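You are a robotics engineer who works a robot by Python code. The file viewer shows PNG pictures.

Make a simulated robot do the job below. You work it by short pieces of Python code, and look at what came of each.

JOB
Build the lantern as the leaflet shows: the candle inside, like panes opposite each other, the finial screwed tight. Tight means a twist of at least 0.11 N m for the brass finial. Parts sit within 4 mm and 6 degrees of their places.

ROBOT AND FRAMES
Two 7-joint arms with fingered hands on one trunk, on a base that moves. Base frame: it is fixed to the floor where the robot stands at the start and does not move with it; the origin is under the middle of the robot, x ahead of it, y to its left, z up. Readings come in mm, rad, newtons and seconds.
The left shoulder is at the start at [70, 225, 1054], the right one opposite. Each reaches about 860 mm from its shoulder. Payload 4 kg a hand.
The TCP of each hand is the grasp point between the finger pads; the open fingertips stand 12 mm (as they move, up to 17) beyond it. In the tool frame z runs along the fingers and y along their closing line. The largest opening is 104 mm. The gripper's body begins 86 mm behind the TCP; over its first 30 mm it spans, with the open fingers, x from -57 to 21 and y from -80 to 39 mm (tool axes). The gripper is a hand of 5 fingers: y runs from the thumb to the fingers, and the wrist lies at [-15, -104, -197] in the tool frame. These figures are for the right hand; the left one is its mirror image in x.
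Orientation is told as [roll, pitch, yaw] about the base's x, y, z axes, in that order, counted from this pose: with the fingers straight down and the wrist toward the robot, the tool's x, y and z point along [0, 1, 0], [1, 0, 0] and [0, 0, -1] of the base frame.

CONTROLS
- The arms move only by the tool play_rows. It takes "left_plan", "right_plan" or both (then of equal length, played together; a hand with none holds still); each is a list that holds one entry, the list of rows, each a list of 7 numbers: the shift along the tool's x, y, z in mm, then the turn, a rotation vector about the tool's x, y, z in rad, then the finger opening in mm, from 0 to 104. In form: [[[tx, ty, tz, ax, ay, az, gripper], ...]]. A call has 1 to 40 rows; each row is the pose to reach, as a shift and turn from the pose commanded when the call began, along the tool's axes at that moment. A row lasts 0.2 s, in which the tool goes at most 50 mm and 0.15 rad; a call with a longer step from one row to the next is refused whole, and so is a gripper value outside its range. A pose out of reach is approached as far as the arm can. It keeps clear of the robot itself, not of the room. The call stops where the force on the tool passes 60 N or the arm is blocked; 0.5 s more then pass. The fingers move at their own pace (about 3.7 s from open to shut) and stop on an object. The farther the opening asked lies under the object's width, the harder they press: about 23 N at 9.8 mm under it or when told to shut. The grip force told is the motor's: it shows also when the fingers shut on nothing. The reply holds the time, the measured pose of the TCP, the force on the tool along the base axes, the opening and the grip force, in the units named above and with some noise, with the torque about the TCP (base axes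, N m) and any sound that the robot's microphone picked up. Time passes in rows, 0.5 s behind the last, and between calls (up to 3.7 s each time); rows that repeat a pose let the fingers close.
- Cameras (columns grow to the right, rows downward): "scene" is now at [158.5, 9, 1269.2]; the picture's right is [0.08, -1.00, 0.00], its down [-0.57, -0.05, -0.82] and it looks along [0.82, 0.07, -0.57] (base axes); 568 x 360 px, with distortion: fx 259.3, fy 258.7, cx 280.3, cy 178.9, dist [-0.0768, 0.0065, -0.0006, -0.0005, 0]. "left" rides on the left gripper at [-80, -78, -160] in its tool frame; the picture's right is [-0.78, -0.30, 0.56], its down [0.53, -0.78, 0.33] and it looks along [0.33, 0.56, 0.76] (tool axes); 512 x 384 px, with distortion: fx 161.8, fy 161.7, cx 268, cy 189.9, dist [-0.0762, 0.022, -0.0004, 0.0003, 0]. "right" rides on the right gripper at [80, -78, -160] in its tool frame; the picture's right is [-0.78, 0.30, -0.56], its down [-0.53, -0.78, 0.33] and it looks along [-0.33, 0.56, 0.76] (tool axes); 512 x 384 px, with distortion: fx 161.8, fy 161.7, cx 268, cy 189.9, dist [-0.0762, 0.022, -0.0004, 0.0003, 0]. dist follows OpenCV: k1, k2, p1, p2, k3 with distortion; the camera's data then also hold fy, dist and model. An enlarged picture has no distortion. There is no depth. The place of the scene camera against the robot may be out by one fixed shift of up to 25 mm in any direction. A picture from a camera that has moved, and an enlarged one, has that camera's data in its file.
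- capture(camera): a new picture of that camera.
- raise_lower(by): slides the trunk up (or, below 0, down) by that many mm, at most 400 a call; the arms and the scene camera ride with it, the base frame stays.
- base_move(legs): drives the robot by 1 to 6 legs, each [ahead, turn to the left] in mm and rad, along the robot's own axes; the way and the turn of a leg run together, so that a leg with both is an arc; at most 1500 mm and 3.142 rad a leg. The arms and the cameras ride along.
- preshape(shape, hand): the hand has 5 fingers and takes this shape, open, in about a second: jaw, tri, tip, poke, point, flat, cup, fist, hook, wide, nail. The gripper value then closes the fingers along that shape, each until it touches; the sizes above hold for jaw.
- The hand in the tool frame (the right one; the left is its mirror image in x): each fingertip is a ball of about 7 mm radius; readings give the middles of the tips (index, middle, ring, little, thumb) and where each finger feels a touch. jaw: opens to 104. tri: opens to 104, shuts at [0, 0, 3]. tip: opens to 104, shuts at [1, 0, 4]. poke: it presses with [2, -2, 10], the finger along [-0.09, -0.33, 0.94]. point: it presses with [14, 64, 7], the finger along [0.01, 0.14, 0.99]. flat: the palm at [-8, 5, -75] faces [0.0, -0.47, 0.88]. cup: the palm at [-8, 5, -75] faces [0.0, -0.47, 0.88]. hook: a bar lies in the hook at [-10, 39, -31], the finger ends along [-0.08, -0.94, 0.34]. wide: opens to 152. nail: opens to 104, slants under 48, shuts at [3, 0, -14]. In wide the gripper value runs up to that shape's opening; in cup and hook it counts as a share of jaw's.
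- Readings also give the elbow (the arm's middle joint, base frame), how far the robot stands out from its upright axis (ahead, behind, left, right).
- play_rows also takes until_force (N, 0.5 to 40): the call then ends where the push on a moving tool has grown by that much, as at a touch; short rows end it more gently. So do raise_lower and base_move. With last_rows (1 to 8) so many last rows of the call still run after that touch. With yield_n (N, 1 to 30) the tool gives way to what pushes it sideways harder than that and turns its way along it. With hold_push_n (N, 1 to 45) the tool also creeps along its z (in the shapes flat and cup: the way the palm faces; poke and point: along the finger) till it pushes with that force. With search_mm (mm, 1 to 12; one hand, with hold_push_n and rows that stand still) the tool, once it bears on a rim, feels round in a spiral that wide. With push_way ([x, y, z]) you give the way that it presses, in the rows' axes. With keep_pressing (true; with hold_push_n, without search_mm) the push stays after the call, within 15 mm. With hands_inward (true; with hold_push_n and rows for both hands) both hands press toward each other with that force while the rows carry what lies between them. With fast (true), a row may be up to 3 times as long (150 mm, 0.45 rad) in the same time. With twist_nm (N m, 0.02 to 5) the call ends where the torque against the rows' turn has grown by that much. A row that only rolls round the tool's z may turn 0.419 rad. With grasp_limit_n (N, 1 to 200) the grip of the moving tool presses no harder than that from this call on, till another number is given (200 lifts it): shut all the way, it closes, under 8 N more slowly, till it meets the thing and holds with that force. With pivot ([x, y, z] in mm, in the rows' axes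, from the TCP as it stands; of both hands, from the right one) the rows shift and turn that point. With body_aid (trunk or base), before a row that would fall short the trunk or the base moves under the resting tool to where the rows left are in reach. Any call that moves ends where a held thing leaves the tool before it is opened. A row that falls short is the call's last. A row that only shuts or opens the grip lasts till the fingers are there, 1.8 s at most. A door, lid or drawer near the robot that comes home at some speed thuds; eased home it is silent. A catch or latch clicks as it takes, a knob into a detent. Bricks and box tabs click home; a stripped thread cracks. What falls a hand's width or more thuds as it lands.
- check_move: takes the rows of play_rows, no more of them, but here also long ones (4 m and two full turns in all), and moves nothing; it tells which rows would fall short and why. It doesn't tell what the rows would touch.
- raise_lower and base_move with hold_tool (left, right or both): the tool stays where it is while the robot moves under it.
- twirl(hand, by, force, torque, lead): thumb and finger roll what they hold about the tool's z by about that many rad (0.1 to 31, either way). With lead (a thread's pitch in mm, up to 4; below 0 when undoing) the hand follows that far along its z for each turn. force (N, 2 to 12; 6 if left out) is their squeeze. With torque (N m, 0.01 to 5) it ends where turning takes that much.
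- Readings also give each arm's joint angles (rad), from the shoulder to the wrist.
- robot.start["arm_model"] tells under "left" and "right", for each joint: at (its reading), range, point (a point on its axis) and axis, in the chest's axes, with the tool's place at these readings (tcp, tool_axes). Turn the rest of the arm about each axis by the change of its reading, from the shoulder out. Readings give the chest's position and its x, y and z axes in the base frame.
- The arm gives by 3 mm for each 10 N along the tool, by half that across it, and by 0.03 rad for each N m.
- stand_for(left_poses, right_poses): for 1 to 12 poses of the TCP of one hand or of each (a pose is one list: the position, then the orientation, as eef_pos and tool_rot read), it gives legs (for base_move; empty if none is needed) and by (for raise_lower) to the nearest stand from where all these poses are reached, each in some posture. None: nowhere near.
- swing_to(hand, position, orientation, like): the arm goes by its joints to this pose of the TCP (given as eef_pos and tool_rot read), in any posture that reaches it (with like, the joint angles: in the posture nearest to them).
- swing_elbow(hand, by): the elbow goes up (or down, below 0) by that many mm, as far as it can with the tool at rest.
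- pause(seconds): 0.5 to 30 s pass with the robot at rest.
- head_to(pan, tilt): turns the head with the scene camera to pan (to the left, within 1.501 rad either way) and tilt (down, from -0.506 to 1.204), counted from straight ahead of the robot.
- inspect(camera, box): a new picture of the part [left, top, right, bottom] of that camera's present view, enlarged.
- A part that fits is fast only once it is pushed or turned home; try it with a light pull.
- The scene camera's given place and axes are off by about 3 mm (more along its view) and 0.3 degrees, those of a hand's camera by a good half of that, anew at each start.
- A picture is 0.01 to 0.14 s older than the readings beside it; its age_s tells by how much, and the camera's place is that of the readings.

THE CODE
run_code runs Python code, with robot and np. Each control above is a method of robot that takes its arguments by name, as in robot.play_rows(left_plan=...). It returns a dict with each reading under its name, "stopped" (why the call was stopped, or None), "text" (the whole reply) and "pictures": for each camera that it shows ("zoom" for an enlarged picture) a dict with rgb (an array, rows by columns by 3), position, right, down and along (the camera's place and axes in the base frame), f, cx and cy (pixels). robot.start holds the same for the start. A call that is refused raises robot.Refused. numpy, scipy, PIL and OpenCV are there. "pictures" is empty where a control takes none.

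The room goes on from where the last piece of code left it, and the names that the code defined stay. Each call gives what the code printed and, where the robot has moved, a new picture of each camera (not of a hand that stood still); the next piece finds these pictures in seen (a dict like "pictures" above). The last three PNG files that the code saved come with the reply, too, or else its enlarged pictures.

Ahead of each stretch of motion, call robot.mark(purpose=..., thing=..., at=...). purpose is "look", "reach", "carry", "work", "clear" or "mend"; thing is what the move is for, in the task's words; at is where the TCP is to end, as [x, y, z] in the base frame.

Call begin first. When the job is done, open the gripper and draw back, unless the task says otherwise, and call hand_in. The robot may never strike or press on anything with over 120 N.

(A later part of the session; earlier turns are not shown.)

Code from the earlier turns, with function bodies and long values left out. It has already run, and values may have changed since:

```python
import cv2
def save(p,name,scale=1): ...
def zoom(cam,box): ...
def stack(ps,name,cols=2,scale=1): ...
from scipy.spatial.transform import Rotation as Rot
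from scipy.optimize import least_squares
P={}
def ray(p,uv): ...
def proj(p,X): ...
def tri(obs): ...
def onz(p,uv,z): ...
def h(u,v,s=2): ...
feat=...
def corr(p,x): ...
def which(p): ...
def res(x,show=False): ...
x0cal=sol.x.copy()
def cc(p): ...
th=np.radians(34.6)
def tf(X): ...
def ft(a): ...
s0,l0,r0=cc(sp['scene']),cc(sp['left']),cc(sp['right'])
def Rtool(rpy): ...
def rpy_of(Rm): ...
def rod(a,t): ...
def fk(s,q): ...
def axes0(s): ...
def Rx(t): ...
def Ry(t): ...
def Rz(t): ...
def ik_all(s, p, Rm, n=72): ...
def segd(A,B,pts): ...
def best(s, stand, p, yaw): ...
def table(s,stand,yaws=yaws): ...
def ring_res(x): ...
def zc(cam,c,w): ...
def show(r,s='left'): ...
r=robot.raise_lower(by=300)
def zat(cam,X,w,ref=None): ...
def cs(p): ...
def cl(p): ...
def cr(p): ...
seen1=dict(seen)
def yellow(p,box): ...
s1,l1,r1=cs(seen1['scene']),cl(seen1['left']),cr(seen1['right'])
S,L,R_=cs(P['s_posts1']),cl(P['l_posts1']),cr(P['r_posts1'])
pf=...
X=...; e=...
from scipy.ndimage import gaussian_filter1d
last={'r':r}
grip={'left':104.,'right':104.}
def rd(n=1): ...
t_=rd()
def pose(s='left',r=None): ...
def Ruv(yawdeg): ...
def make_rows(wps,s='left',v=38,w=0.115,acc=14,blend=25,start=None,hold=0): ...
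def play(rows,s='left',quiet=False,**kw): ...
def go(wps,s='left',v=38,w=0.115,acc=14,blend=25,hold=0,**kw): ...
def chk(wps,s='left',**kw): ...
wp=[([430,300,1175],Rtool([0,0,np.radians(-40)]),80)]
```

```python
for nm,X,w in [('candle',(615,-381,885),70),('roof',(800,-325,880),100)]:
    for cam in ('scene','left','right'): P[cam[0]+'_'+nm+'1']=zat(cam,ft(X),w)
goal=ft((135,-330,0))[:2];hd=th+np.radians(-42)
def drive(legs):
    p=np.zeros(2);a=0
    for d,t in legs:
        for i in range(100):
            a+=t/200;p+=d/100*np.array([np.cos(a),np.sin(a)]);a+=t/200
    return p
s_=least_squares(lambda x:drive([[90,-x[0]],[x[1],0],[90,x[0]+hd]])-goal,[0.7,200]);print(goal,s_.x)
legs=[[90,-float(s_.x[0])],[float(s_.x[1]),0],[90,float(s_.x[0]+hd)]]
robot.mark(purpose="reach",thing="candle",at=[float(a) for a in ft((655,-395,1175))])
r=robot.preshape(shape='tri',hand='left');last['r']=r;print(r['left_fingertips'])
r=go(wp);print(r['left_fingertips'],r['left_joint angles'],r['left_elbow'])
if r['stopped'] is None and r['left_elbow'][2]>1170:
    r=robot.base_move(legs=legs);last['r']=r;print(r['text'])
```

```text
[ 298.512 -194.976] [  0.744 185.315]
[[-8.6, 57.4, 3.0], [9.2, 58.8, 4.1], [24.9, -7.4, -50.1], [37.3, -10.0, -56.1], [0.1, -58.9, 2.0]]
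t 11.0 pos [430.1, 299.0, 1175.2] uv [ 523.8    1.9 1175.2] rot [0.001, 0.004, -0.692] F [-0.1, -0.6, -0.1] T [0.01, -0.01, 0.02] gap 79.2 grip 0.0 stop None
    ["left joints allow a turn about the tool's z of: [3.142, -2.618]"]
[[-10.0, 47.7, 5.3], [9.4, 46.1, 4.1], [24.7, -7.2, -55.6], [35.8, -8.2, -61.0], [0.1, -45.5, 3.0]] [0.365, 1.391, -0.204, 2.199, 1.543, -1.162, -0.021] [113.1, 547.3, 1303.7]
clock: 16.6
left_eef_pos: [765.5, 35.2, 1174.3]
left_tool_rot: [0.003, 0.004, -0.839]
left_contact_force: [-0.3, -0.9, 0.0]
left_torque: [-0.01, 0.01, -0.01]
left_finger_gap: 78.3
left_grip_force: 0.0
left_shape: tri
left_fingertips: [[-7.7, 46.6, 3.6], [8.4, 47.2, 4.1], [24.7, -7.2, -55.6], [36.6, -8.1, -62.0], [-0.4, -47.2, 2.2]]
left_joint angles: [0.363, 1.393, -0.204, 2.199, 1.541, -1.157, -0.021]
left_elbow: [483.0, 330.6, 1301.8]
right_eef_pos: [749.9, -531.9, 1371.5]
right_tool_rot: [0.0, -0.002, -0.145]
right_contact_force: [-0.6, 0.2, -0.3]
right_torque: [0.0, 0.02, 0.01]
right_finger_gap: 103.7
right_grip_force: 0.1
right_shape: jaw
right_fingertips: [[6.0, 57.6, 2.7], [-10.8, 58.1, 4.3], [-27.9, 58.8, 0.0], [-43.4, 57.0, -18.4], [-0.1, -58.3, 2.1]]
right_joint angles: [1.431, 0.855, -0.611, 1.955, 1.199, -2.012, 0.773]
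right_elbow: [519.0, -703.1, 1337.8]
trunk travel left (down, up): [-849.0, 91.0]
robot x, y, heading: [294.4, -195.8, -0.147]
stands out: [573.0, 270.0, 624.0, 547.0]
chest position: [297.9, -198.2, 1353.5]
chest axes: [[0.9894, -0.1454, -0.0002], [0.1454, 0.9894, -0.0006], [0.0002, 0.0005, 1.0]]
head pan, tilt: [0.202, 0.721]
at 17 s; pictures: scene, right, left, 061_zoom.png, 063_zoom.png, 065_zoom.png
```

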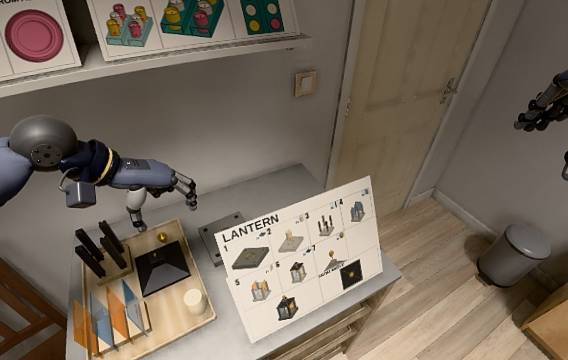

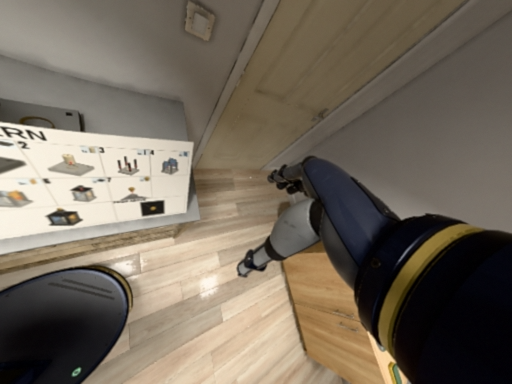

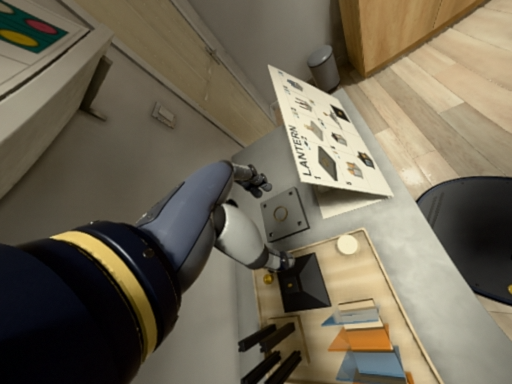

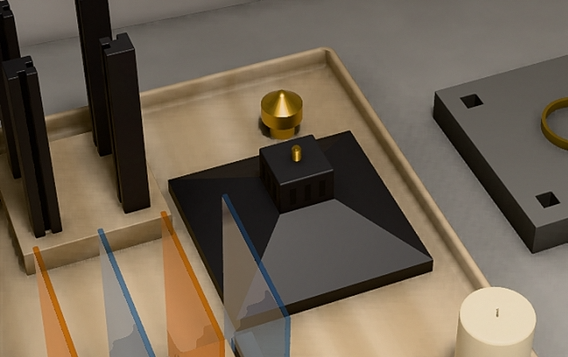

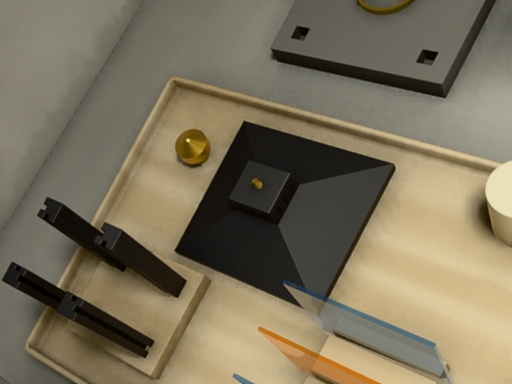

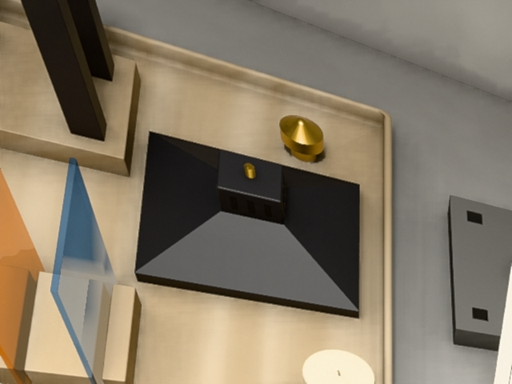

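```python
robot.mark(purpose="look",thing="candle and lantern base",at=[765,35,1174])
r=robot.head_to(pan=0.5,tilt=0.85);last['r']=r;show(r)
def cap(cam): return robot.capture(camera=cam)['pictures'][cam]
for i in range(3):
    p=cap('left');print(repr(p['position']),list(p['right']),list(p['along']))
p=cap('scene');print(tf(p['position']))
P['l_base2']=zat('left',ft((781,-536,867)),85);P['s_base2']=zat('scene',ft((781,-470,867)),95)
P['l_candle2']=zat('left',ft((615,-381,890)),85);P['s_candle2']=zat('scene',ft((615,-381,890)),95)
save(P['l_base2'],'a.png',2);save(P['s_base2'],'b.png',2);stack([P['l_candle2'],P['s_candle2']],'c.png',2,1)
```

```text
t 17.9 pos [765.7, 36.1, 1174.6] uv [ 650.8 -405.1 1174.6] rot [0.003, 0.004, -0.839] F [-0.5, -0.3, 1.1] T [0.02, 0.01, 0.03] gap 78.3 grip 0.1 stop None
array([ 654.8,   38.9, 1334.7]) [np.float64(-0.7759), np.float64(-0.2962), np.float64(-0.557)] [np.float64(0.619), np.float64(-0.1861), np.float64(-0.7631)]
array([ 654.8,   38.9, 1334.7]) [np.float64(-0.7759), np.float64(-0.2962), np.float64(-0.557)] [np.float64(0.619), np.float64(-0.1861), np.float64(-0.7631)]
array([ 654.8,   38.9, 1334.7]) [np.float64(-0.7759), np.float64(-0.2962), np.float64(-0.557)] [np.float64(0.619), np.float64(-0.1861), np.float64(-0.7631)]
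[ 260.92  -388.711 1544.2  ]
at 18 s; pictures: scene, a.png, b.png, c.png
```

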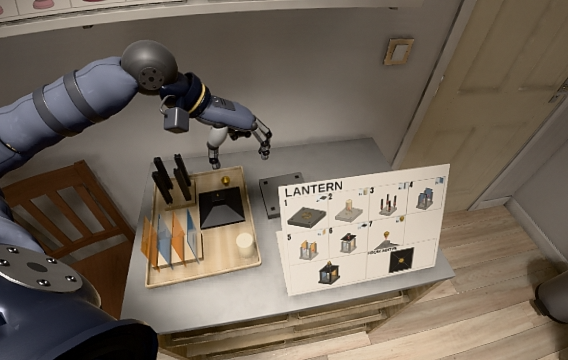

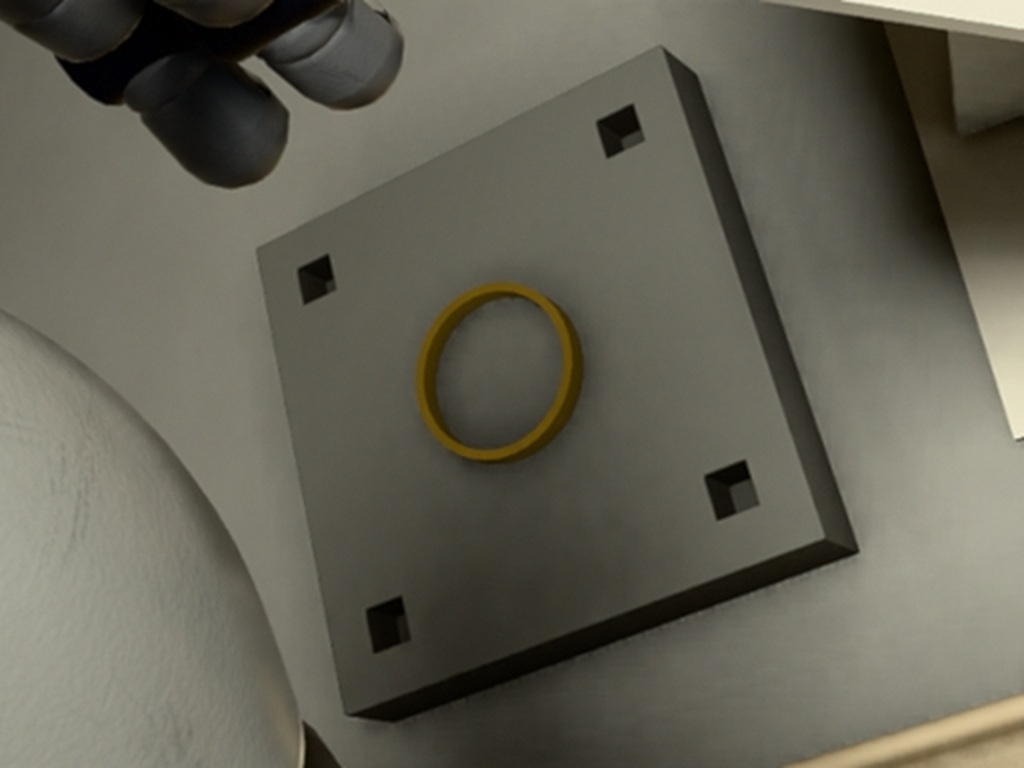

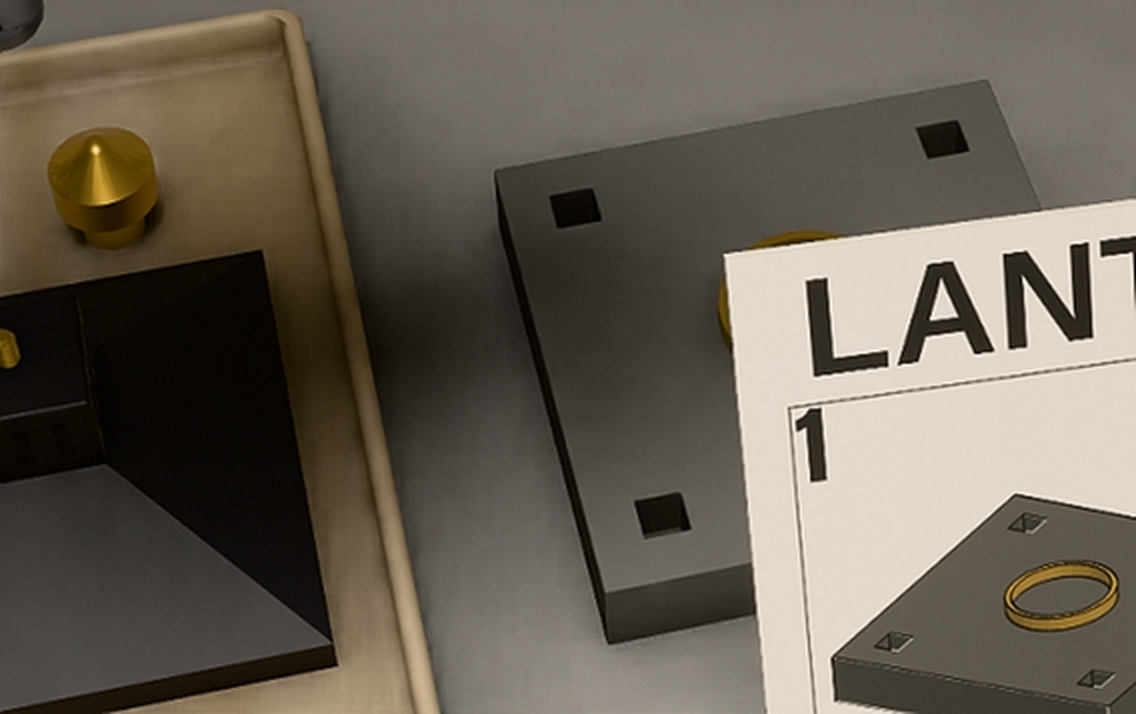

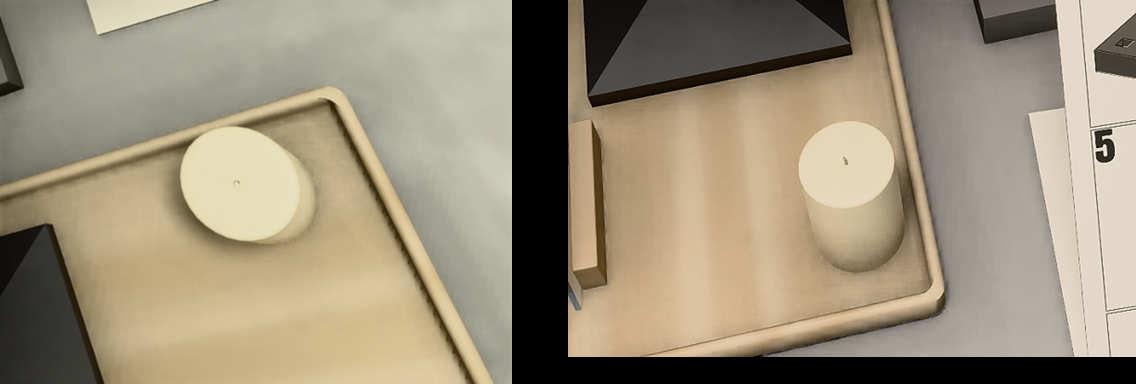

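```python
from scipy.ndimage import map_coordinates
def camR(p): return np.array([p['right'],p['down'],p['along']],float).T
def ccorr(p,x):
    q=dict(p);C=camR(p);q['position']=np.array(p['position'])+C@x[:3];C2=C@Rot.from_rotvec(x[3:6]).as_matrix()
    q['right'],q['down'],q['along']=C2.T
    return q
def hole_center(p,uv,rad=22):
    g=cv2.cvtColor(p['rgb'],cv2.COLOR_RGB2GRAY).astype(np.float32)
    x0,y0=int(uv[0])-rad,int(uv[1])-rad
    sub=g[y0:y0+2*rad,x0:x0+2*rad];big=cv2.resize(sub,None,fx=6,fy=6,interpolation=cv2.INTER_CUBIC)
    bg=np.median(big);m=(big<bg*0.78).astype(np.uint8)
    n,lab,st,cen=cv2.connectedComponentsWithStats(m)
    k=min([i for i in range(1,n) if st[i,4]>1500],key=lambda i:np.linalg.norm(cen[i]-rad*6))
    hull=cv2.convexHull(np.argwhere(lab==k)[:,::-1].astype(np.int32));M=cv2.moments(hull)
    return np.array([x0+(M['m10']/M['m00']+.5)/6-.5,y0+(M['m01']/M['m00']+.5)/6-.5])
H0={'hFL':(835.6,-482,867.2),'hNL':(726.5,-482.4,867.2),'hNR':(726.2,-591.1,867.2),'hFR':(835.2,-590.6,867.2)}
OBS=[]  # (name, picture, cam, view, uv)
for k,o in feat.items():
    for p,uv in o:
        if k in('fin','stud','roofFR'): continue
        c='slr'[which(p)];OBS.append((k,p,c,c+'0',np.array(uv)))
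raw={'s':P['s_posts1'],'l':P['l_posts1'],'r':P['r_posts1']}
for k,o in pf.items():
    for p,uv in o:
        c='s' if p is S else 'l' if p is L else 'r';OBS.append((k,raw[c],c,c+'1',np.array(uv)))
for nm,c,f in [('s_base1','s',cs),('l_base1','l',cl)]:
    for k,X in H0.items():
        uv0=proj(f(P[nm]),ft(X))[0];uv=hole_center(P[nm],uv0,18);print(nm,k,uv-uv0);OBS.append((k,P[nm],c,c+'1',uv))
for k,uv in {'hNR':(620.5,130.5),'hFR':(316.5,279.5),'hNL':(732,490),'hFL':(388,625),'cNR':(662,45),'cFR':(257,249),'cFL':(345,714),'cNL':(826,538),'bFL':(392,722)}.items(): OBS.append((k,P['l_base2'],'l','l2',np.array(h(*uv))))
for k,uv in {'hFL':(575.5,207.5),'hFR':(943,139.5),'hNL':(663,515),'cFL':(495,170),'cFR':(987,80),'cNL':(605,592),'roofNR':(331,643)}.items(): OBS.append((k,P['s_base2'],'s','s2',np.array(h(*uv))))
OBS+= [('wick',P['l_candle2'],'l','l2',np.array([238.,183.5])),('wick',P['s_candle2'],'s','s2',np.array([846.5-568,164.])),('leaf',P['l_candle2'],'l','l2',np.array([98.,34.])),('leaf',P['s_candle2'],'s','s2',np.array([1029-568,113.])),('roofNR',P['l_candle2'],'l','l2',np.array([47.,223.5]))]
def bundle(OBS,show_=True):
    views=sorted({o[3] for o in OBS});nms=sorted({o[0] for o in OBS})
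    def cam(x,o):
        i='slr'.index(o[2]);j=views.index(o[3])
        q=ccorr(o[1],x[6*i:6*i+6]+x[21+6*j:27+6*j])
        if o[2]=='s': q['position']=q['position']+Rz(0 if o[3] in('s0','s1') else -0.146)@x[18:21]
        return q
    def res(x,ret=False):
        out=[];pts={}
        for k in nms:
            obs=[(cam(x,o),o[4]) for o in OBS if o[0]==k]
            if len(obs)<2: continue
            X,e=tri(obs);pts[k]=(X,e)
            for p,uv in obs: out+=list((proj(p,X)[0]-uv)/0.5)
        if ret: return pts
        pr=[3,3,4,.005,.005,.005]+[1.7,1.7,2,.003,.003,.003]*2+[14]*3+[.3,.3,.3,.0006,.0006,.0006]*len(views)
        return np.r_[out,x/np.array(pr)]
    n=21+6*len(views)
    sol=least_squares(res,np.zeros(n),x_scale=[1,1,1,.002,.002,.002]*3+[1,1,1]+[1,1,1,.002,.002,.002]*len(views),max_nfev=12)
    x=sol.x;pts=res(x,True)
    if show_:
        print(np.c_[x[:18].reshape(3,6)[:,:3],x[:18].reshape(3,6)[:,3:]*1000],x[18:21])
        for j,v_ in enumerate(views): print(v_,x[21+6*j:24+6*j],x[24+6*j:27+6*j]*1000)
        for k,(X,e) in pts.items(): print(k,tf(X).round(1),max(e))
        print('rms',np.sqrt(np.mean(sol.fun**2)))
    return x,views,pts
xb,views,pts3=bundle(OBS)
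```

```text
s_base1 hFL [ 0.352 -1.774]
s_base1 hNL [ 0.169 -1.54 ]
s_base1 hNR [ 0.664 -1.696]
s_base1 hFR [ 0.865 -2.131]
l_base1 hFL [ 1.3   -0.121]
l_base1 hNL [1.813 0.559]
l_base1 hNR [ 2.444 -0.178]
l_base1 hFR [ 1.799 -1.003]
[[-0.292 -1.511  5.384 -0.237  2.375 -4.611]
 [-0.219  1.13  -0.032  3.617 -2.138 -1.034]
 [ 1.446  1.346 -0.049 -3.809  0.833  1.705]] [ 7.035  5.816 -9.576]
l0 [ 0.059  0.364 -0.276] [-0.16   0.512  0.061]
l1 [-0.116 -0.397  0.235] [ 0.522 -0.803 -0.202]
l2 [0.05  0.068 0.04 ] [-0.218  0.205  0.1  ]
r0 [ 0.23  -0.124  0.135] [-0.125  0.624  0.772]
r1 [-0.185  0.166 -0.136] [-0.028 -0.591 -0.704]
s0 [0.121 0.056 0.161] [-0.23  -0.008  0.09 ]
s1 [-0.002  0.007 -0.122] [-0.011  0.364 -0.199]
s2 [-0.122 -0.078 -0.009] [ 0.238 -0.322  0.042]
FL_top_nl [ 887.9 -161.3  996.5] 0.25
FL_top_nr [ 886.9 -178.5  997.5] 0.17
FR_top_nl [ 886.  -221.4  997.5] 0.2
FR_top_nr [ 885.7 -238.5  997.6] 0.19
NL_bot_nl [ 826.5 -160.4  863.4] 0.25
NL_bot_nr [ 826.7 -177.6  862.9] 0.24
NL_top_nl [ 826.9 -160.4  997.3] 0.2
NL_top_nr [ 826.4 -177.6  997.7] 0.2
NR_bot_nl [ 826.5 -220.2  862.6] 0.28
NR_bot_nr [ 825.2 -237.6  863.8] 0.22
NR_top_fl [ 842.6 -220.9  998.1] 0.32
NR_top_fr [ 842.4 -238.2  998.3] 0.36
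NR_top_nl [ 825.7 -220.7  997.9] 0.17
NR_top_nr [ 825.2 -237.8  997.9] 0.26
bFL [ 859.3 -465.5  839.4] 0.29
bNR [ 708.6 -614.   839.5] 0.31
blk_bot_nr [ 814.1 -248.4  844.1] 0.17
blk_top_nr [ 814.6 -249.   861.9] 0.01
cFL [ 858.7 -465.4  864.4] 0.35
cFR [ 858.  -614.3  864.9] 0.21
cNL [ 709.1 -465.   864. ] 0.19
cNR [ 708.9 -614.6  863.9] 0.23
hFL [ 838.8 -484.9  864.6] 0.34
hFR [ 838.4 -594.8  864.9] 0.33
hNL [ 728.7 -484.9  864.7] 0.28
hNR [ 728.4 -594.8  864.5] 0.24
leaf [ 660.6 -477.9  841. ] 0.18
p1ft [ 708.2 -143.   976.9] 0.1
p1nb [ 611.2 -138.1  844.3] 0.03
p1nt [ 611.  -142.3  974. ] 0.54
p2ft [ 706.7 -179.   977.3] 0.03
p2nb [ 610.5 -174.2  844.3] 0.05
p2nt [ 611.3 -178.5  974.4] 0.07
p3ft [ 706.4 -215.2  976.9] 0.23
p3nb [ 610.2 -209.9  843.8] 0.4
p3nt [ 609.8 -214.9  975.8] 0.15
p4ft [ 707.9 -251.7  975.5] 0.15
p4nb [ 609.9 -246.1  844. ] 0.19
p4nt [ 608.3 -250.3  978.1] 0.05
roofFL [ 853.2 -259.3  855.5] 0.53
roofNR [ 716.  -393.5  856.6] 0.67
wick [ 616.4 -381.9  911.5] 0.25
rms 0.5408679270425236
at 18 s; pictures: none, as the robot has not moved
```

```python
def mk_cal(xb,views):
    j=views.index('s2')
    def CS(p):
        q=ccorr(p,xb[:6]+xb[21+6*j:27+6*j]);q['position']=q['position']+Rz(-0.146)@xb[18:21];return q
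    return CS,(lambda p:ccorr(p,xb[6:12])),(lambda p:ccorr(p,xb[12:18]))
CS,CL,CR=mk_cal(xb,views)
def edge_at(p,uv,nrm,rng=5,pol=0,sig=0.7):
    im=p.get('_f')
    if im is None: im=p['_f']=np.sqrt(p['rgb'].astype(np.float32)+8)
    t=np.arange(-rng,rng+.01,.25);tg=np.array([-nrm[1],nrm[0]])
    pr=0
    for a in(-1.5,-.5,.5,1.5):
        q=uv+t[:,None]*nrm+a*tg
        pr=pr+np.stack([map_coordinates(im[...,c],[q[:,1],q[:,0]],order=1,mode='nearest') for c in range(3)],1)
    g=gaussian_filter1d(pr/4,sig*4,axis=0,order=1,mode='nearest')*4
    m=np.linalg.norm(g,axis=1) if pol==0 else pol*g.sum(1)/1.73
    i=int(np.argmax(m));return uv+t[i]*nrm,m[i]
def circle_fit(p,c,rad,z,rng=4,angs=None,pol=0):
    out=[]
    for a in (angs if angs is not None else np.linspace(0,2*np.pi,60,endpoint=False)):
        f=lambda rr,aa:proj(p,ft((c[0]+rr*np.cos(aa),c[1]+rr*np.sin(aa),z)))[0]
        uv=f(rad,a);n=f(rad+1,a)-uv;n/=np.linalg.norm(n)
        e,m=edge_at(p,uv,n,rng,pol);out.append(tf(onz(p,e,z))[:2])
    out=np.array(out)
    s=least_squares(lambda x:np.linalg.norm(out-x[:2],axis=1)-x[2],[c[0],c[1],rad],loss='cauchy',f_scale=.15)
    return s.x,np.median(np.abs(s.fun))
print('candle',circle_fit(CL(P['l_candle2']),(616.4,-381.9),22,911.3,7,pol=-1),circle_fit(CS(P['s_candle2']),(616.4,-381.9),22,911.3,7,pol=-1))
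pb=CL(P['l_base2'])
for z in(870,871,872):
    print('ring',z,circle_fit(pb,(783.6,-539.8),23.3,z,2.5,pol=1),circle_fit(CL(P['l_base']),(783.6,-539.8),23.3,z,2.5,pol=1),circle_fit(pb,(783.6,-539.8),25.7,z,2.5))
chk([(ft((616.4,-381.9,960)),Ruv(-83),72),(ft((616.4,-381.9,893)),None,70)])
stack([zat('scene',pose()[0]+[0,0,60],130)],'a.png',1,2)
```

```text
candle (array([ 616.511, -382.549,   21.907]), np.float64(0.05591382705835635)) (array([ 616.544, -381.783,   21.879]), np.float64(0.06105253731900362))
ring 870 (array([ 784.854, -540.994,   23.087]), np.float64(0.10416345861422904)) (array([ 782.954, -538.773,   23.548]), np.float64(0.507448377951091)) (array([ 783.003, -539.142,   25.896]), np.float64(0.18360389923563858))
ring 871 (array([ 784.638, -540.773,   22.949]), np.float64(0.06566025869942571)) (array([ 784.949, -541.051,   23.082]), np.float64(0.15197743924439244)) (array([ 784.464, -540.561,   25.486]), np.float64(0.06855605794386932))
ring 872 (array([ 784.327, -540.45 ,   22.773]), np.float64(0.08926210144354307)) (array([ 784.539, -540.306,   22.997]), np.float64(0.16574531389997915)) (array([ 784.088, -540.216,   25.378]), np.float64(0.060920919426363795))
11 every row is in reach
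left fingertips at the last pose, as now bent (base frame): [[749.0, -5.0, 889.0], [762.0, 6.0, 889.0], [738.0, 57.0, 948.0], [746.0, 66.0, 954.0], [692.0, 71.0, 890.0]]
at 18 s; pictures: scene, a.png
```

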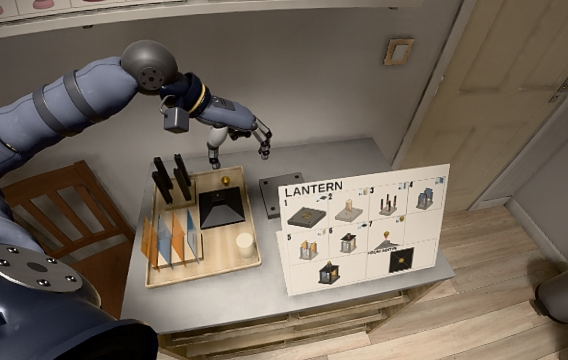

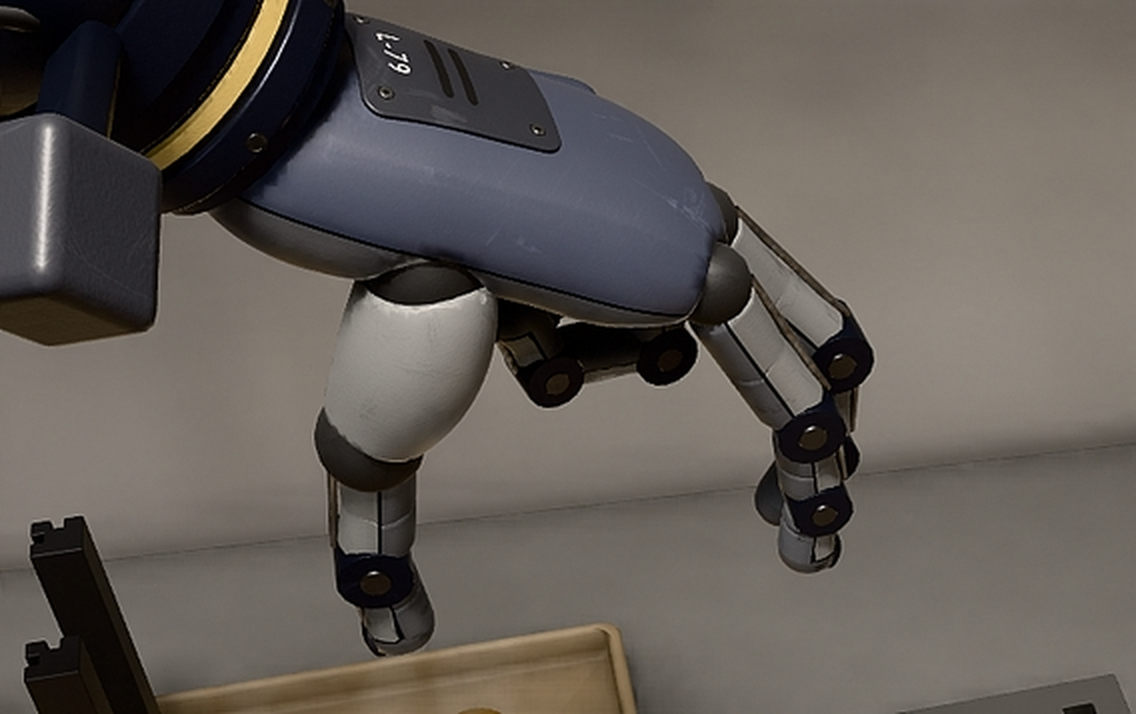

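```python
def mark(pu,thing,uvz): robot.mark(purpose=pu,thing=thing,at=[round(float(a),1) for a in ft(uvz)])
def shut(g,n=1,s='left',**kw): return play([[0,0,0,0,0,0,float(g)]]*n,s,**kw)
cd=(616.5,-382.2)
mark('reach','candle',(*cd,895))
r=go([(ft((622,-380,1110)),Ruv(-85),72),(ft((*cd,960)),None,66),(ft((*cd,895)),None,66)],blend=30)
print(r['left_fingertips'],r['left_joint angles'],r['chest position'])
if r['stopped'] is None and np.linalg.norm(r['left_contact_force'])<3 and np.linalg.norm(tf(r['left_eef_pos'])[:2]-cd)<2.5:
    r=shut(30,2,grasp_limit_n=15);print(r['text'])
stack([zat('left',ft((*cd,890)),110),zat('scene',ft((*cd,900)),80)],'a.png',2,1.3)
```

```text
t 20.4 pos [723.3, 35.8, 895.5] uv [ 615.7 -381.3  895.5] rot [0.0, -0.003, -0.882] F [-0.3, 0.3, 0.1] T [0.05, 0.04, 0.01] gap 66.6 grip 0.1 stop None
    ["left joints allow a turn about the tool's z of: [3.316, -2.618]"]
[[-7.6, 40.5, 3.4], [8.7, 39.9, 4.7], [24.7, -7.0, -55.9], [35.8, -8.1, -62.3], [-0.5, -40.5, 3.0]] [-0.033, 1.183, -0.602, 1.953, 1.054, -0.55, -0.194] [295.7, -196.7, 1354.0]
t 22.1 pos [723.5, 35.7, 895.9] uv [ 615.8 -381.4  895.9] rot [0.0, -0.003, -0.882] F [0.5, -0.1, 0.4] T [-0.05, 0.01, -0.01] gap 33.6 grip 11.1 stop None
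    ['left_mean force: [0.06, 0.2, 0.09]', 'left_touch: [[-7.5, 19.9, 5.0], [6.8, 20.2, 4.4], -, -, [0.3, -22.0, 3.3]]', "left joints allow a turn about the tool's z of: [3.316, -2.618]"]
clock: 22.1
left_eef_pos: [723.5, 35.7, 895.9]
left_tool_rot: [0.0, -0.003, -0.882]
left_contact_force: [0.5, -0.1, 0.4]
left_mean force: [0.06, 0.2, 0.09]
left_torque: [-0.05, 0.01, -0.01]
left_finger_gap: 33.6
left_grip_force: 11.1
left_shape: tri
left_fingertips: [[-9.1, 24.4, 4.7], [9.4, 23.8, 3.6], [24.8, -6.9, -62.7], [36.2, -7.5, -67.4], [0.3, -28.2, 3.1]]
left_touch: [[-7.5, 19.9, 5.0], [6.8, 20.2, 4.4], -, -, [0.3, -22.0, 3.3]]
left_joint angles: [-0.033, 1.185, -0.602, 1.955, 1.054, -0.548, -0.192]
left_elbow: [453.2, 310.6, 1219.0]
right_eef_pos: [748.3, -532.8, 1371.9]
right_tool_rot: [0.0, -0.002, -0.145]
right_contact_force: [0.0, -0.1, 0.3]
right_mean force: [0.12, -0.23, -0.11]
right_torque: [0.03, 0.04, 0.02]
right_finger_gap: 103.7
right_grip_force: 0.1
right_shape: jaw
right_fingertips: [[6.0, 57.6, 2.7], [-10.8, 58.1, 4.3], [-27.9, 58.8, 0.0], [-43.4, 57.0, -18.4], [-0.1, -58.3, 2.1]]
right_joint angles: [1.431, 0.855, -0.611, 1.955, 1.199, -2.011, 0.773]
right_elbow: [519.0, -703.1, 1337.8]
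left joints allow a turn about the tool's z of: [3.316, -2.618]
trunk travel left (down, up): [-849.0, 91.0]
robot x, y, heading: [294.4, -195.8, -0.147]
stands out: [573.0, 270.0, 604.0, 548.0]
chest position: [295.7, -196.7, 1354.0]
chest axes: [[0.9893, -0.1456, -0.0002], [0.1456, 0.9893, 0.0], [0.0002, 0.0, 1.0]]
head pan, tilt: [0.499, 0.848]
at 22 s; pictures: scene, left, a.png
```

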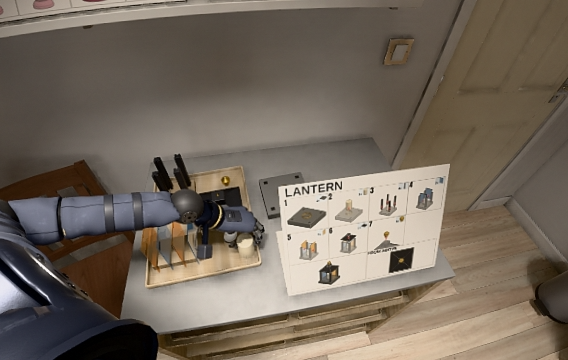

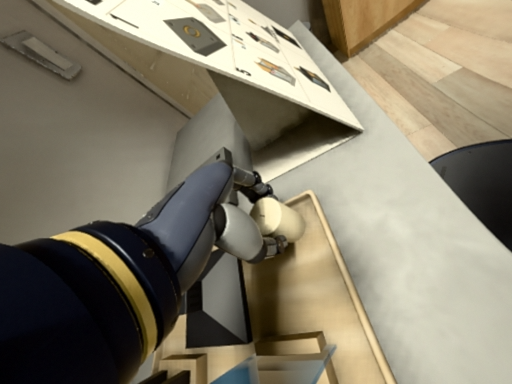

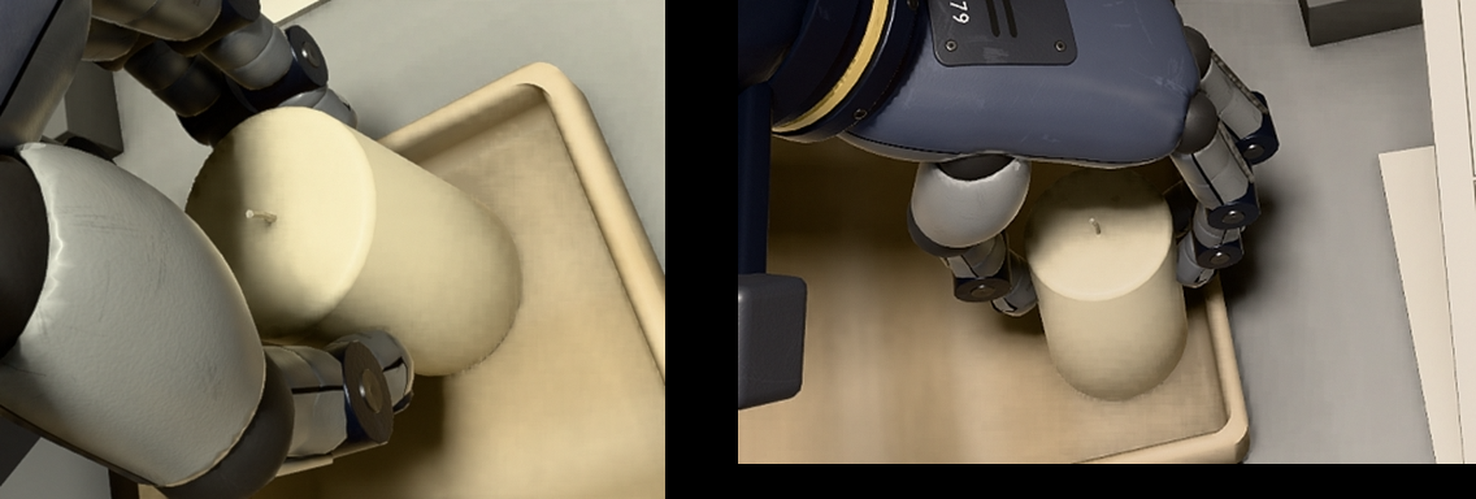

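```python
BC=np.array([783.6,-539.8]);ZB=864.6
mark('carry','candle',(*BC,916))
r=go([(ft((616,-381.4,965)),None,None),(ft((710,-425,970)),Ruv(-88),None),(ft((*BC,968)),Ruv(-90),None),(ft((*BC,933)),None,None)],blend=35,hold=1)
print(r['left_touch'],r['left_joint angles'])
P['t']=zat('left',ft((*BC,895)),95);P['t2']=zat('scene',ft((*BC,915)),80)
save(P['t'],'a.png',2);save(P['t2'],'b.png',1.5)
```

```text
t 25.3 pos [951.5, 0.8, 932.0] uv [ 783.7 -539.6  932. ] rot [-0.003, 0.0, -0.965] F [-0.5, 0.9, -2.1] T [-0.01, -0.01, 0.02] gap 35.8 grip 13.5 stop None
    ['left_touch: [[-8.0, 19.8, 3.3], [5.9, 18.9, 3.8], -, -, [-0.9, -22.8, 3.0]]', "left joints allow a turn about the tool's z of: [0.873, -2.967]"]
[[-8.0, 19.8, 3.3], [5.9, 18.9, 3.8], None, None, [-0.9, -22.8, 3.0]] [0.7, 0.672, -0.672, 1.141, 1.321, -1.012, -0.771]
at 25 s; pictures: scene, left, a.png, b.png
```

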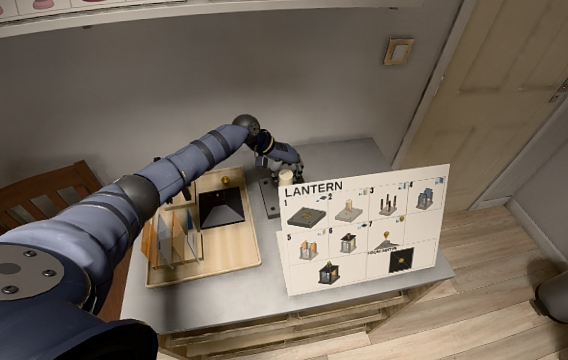

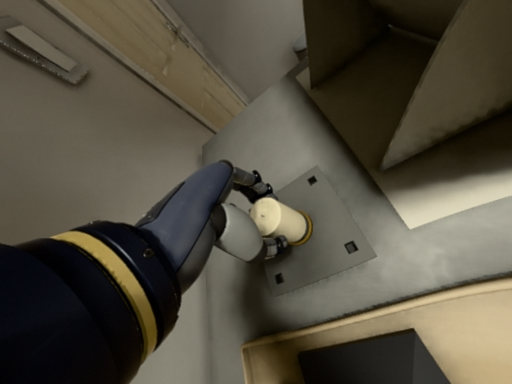

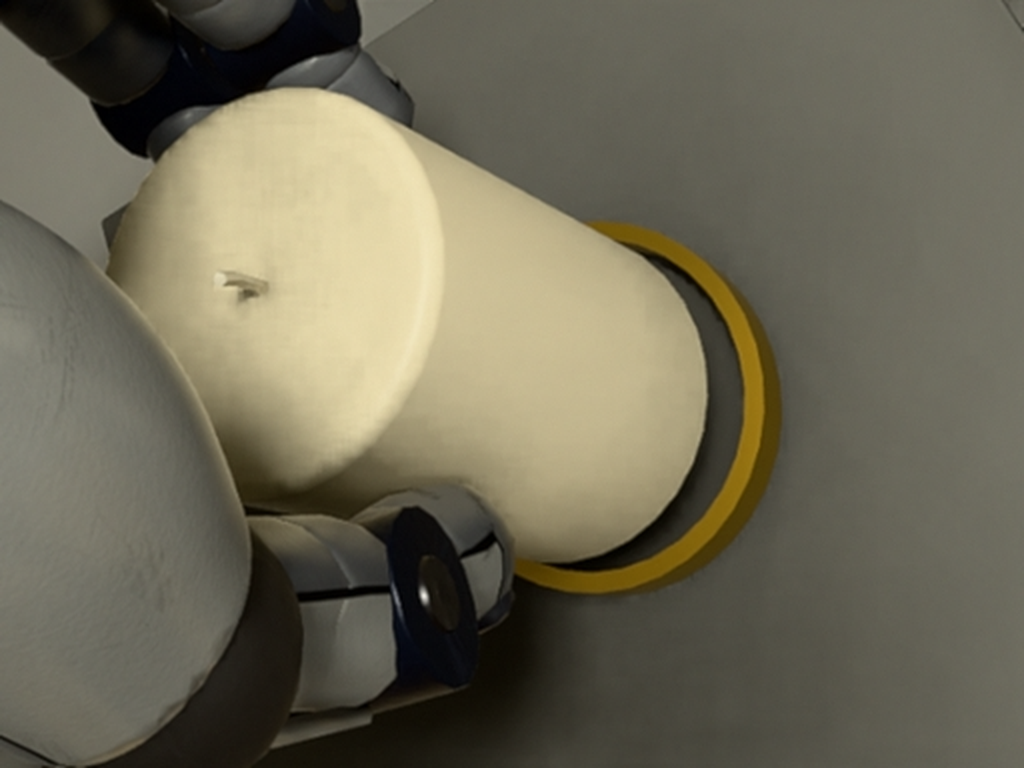

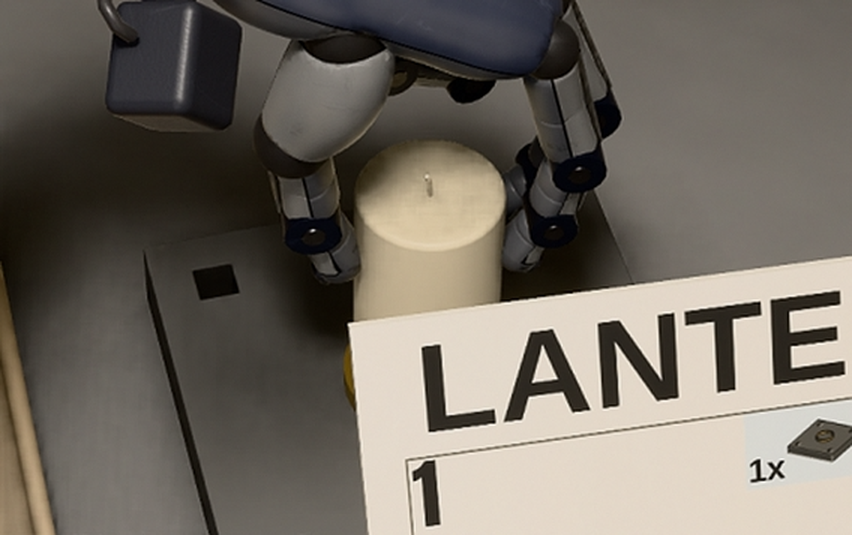

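```python
p=CL(P['t']);A=np.radians(np.linspace(70,215,40))
print('ring',circle_fit(p,BC,22.6,873.3,7,A,pol=1))
for z in (880,881,882): print('foot',z,circle_fit(p,BC+[-1,1],21.9,z,7,np.radians(np.linspace(70,205,40)),pol=-1))
print('top',circle_fit(p,BC+[-1,1],21.9,947.6,9,np.radians(np.linspace(225,330,40)),pol=-1))
print('wick',tf(tri([(p,h(265,288)),(CS(P['t2']),h(430,195,1.5))])[0]))
HO={'hFL':BC+[55.1,54.9],'hNL':BC+[-54.9,55.1],'hNR':BC+[-55.1,-54.9],'hFR':BC+[54.9,-55.1]}
for k in ('hFL','hNL','hNR'):
    X=ft((*HO[k],ZB));q=zat('left',X,85);uv=hole_center(q,proj(CL(q),X)[0],60);OBS.append((k,q,'l','l3',uv));print(k,tf(onz(CL(q),uv,ZB))[:2]-HO[k])
save(q,'a.png')
```

```text
ring (array([ 783.373, -539.858,   22.517]), np.float64(0.02335862696626556))
foot 880 (array([ 780.697, -537.133,   20.786]), np.float64(0.05758303643948359))
foot 881 (array([ 779.585, -536.486,   19.929]), np.float64(0.2089684208623641))
foot 882 (array([ 784.02 , -539.679,   21.636]), np.float64(0.05228554652676998))
top (array([ 783.92 , -544.29 ,   18.495]), np.float64(0.16415254726329032))
wick [ 784.676 -539.917  949.049]
hFL [ 0.147 -0.438]
hNL [ 0.345 -0.582]
hNR [ 0.388 -0.3  ]
at 25 s; pictures: a.png
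```

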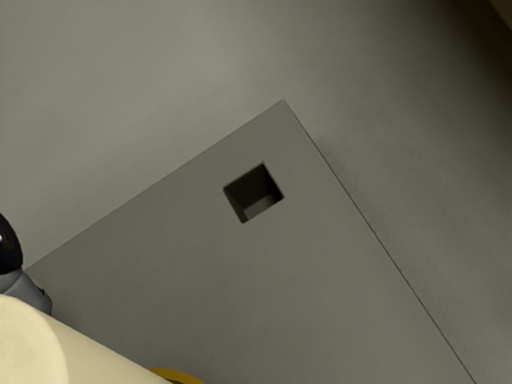

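```python
def rel(d_uvz,n,g=None,rv_uv=(0,0,0),hold=0,s='left',**kw):
    p0,Rs=pose(s);d=Rs.T@ft(d_uvz);a=Rs.T@ft(rv_uv)
    g1=grip[s] if g is None else g
    rows=[[float(x) for x in np.r_[d*(i+1)/n,a*(i+1)/n,g1]] for i in range(n)]
    return play(rows+[rows[-1]]*hold,s,**kw)
r=rel((0,-0.4,-19),8,until_force=4);print(r['left_touch'])
P['t']=zat('left',ft((*BC,890)),95);save(P['t'],'a.png',1.5)
```

```text
t 27.8 pos [953.1, -1.0, 915.9] uv [ 784.  -542.   915.9] rot [-0.003, -0.002, -0.965] F [0.1, -0.1, 0.4] T [-0.07, -0.04, 0.0] gap 35.7 grip 14.5 stop stopped in row 8 (left hand): the force on the tool changed by as much as was asked; the commanded pose now lies on the row's line, as far along as the tool got
    ['left_touch: [[-6.9, 20.0, 3.5], [7.5, 19.5, 4.6], -, -, [0.2, -24.0, 3.0]]', "left joints allow a turn about the tool's z of: [0.698, -2.967]", "stopped in row 8 (left hand): the force on the tool changed by as much as was asked; the commanded pose now lies on the row's line, as far along as the tool got"]
[[-6.9, 20.0, 3.5], [7.5, 19.5, 4.6], None, None, [0.2, -24.0, 3.0]]
at 28 s; pictures: scene, left, a.png
```

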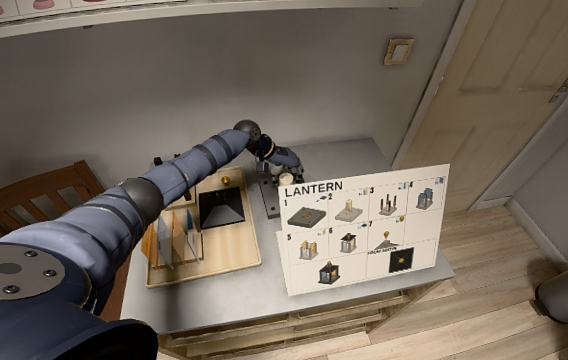

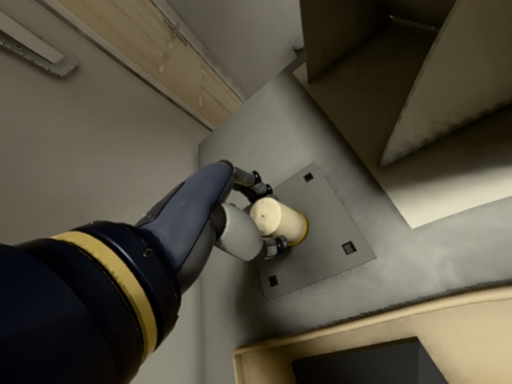

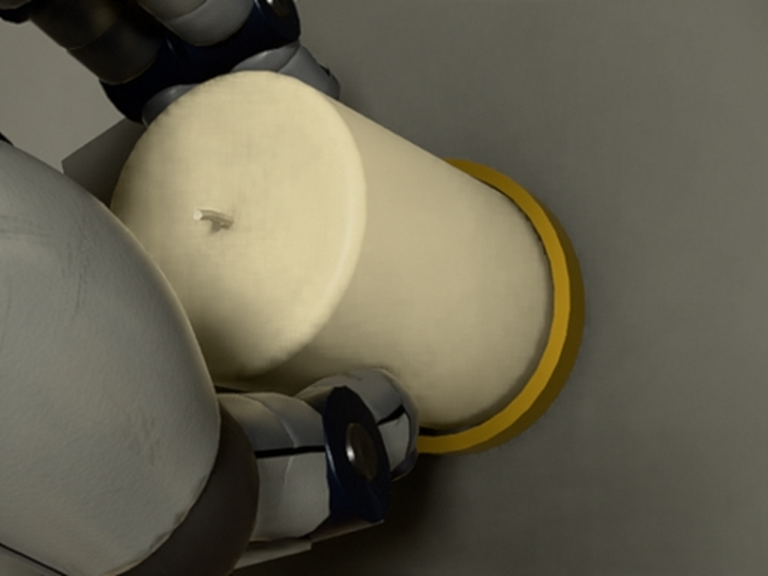

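```python
SRC={'NL':np.array([835.2,-169.1]),'NR':np.array([834.0,-229.3]),'FL':np.array([895.7,-170.0]),'FR':np.array([894.4,-230.0])}
mark('clear','candle',(*BC,1000))
r=shut(60,1)
mark('reach','post',(*SRC['NR'],984))
r=go([(ft((784,-541,990)),None,60),(ft((795,-470,1045)),None,50),(ft((*SRC['NR'],1050)),Ruv(-90.8),30),(ft((*SRC['NR'],1018)),None,30)],blend=35)
print(r['left_fingertips'],r['left_joint angles'],r['chest position'])
P['t']=zat('left',ft((*SRC['NR'],995)),130);P['t2']=zat('scene',ft((*SRC['NR'],1000)),80)
save(P['t'],'a.png',2);save(P['t2'],'b.png',2)
```

```text
t 29.3 pos [952.1, -0.7, 915.0] uv [ 783.3 -541.2  915. ] rot [-0.003, -0.002, -0.965] F [-0.1, 0.9, -0.1] T [0.02, 0.0, 0.02] gap 59.6 grip 0.1 stop None
    ['left_mean force: [-0.17, 0.11, 0.57]', "left joints allow a turn about the tool's z of: [0.698, -2.967]"]
t 32.6 pos [817.7, 283.8, 1020.1] uv [ 834.2 -230.7 1020.1] rot [0.004, 0.002, -0.982] F [0.1, -0.9, -0.4] T [0.0, -0.02, 0.03] gap 30.4 grip 0.0 stop None
    ["left joints allow a turn about the tool's z of: [1.92, -1.396]"]
[[-8.4, 20.7, 4.3], [9.5, 20.1, 2.0], [24.8, -5.7, -55.4], [37.0, -9.4, -62.0], [0.0, -22.8, 3.2]] [0.096, 1.349, -0.234, 1.272, 2.021, -1.124, -1.288] [298.1, -197.3, 1354.1]
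at 33 s; pictures: scene, left, a.png, b.png
```

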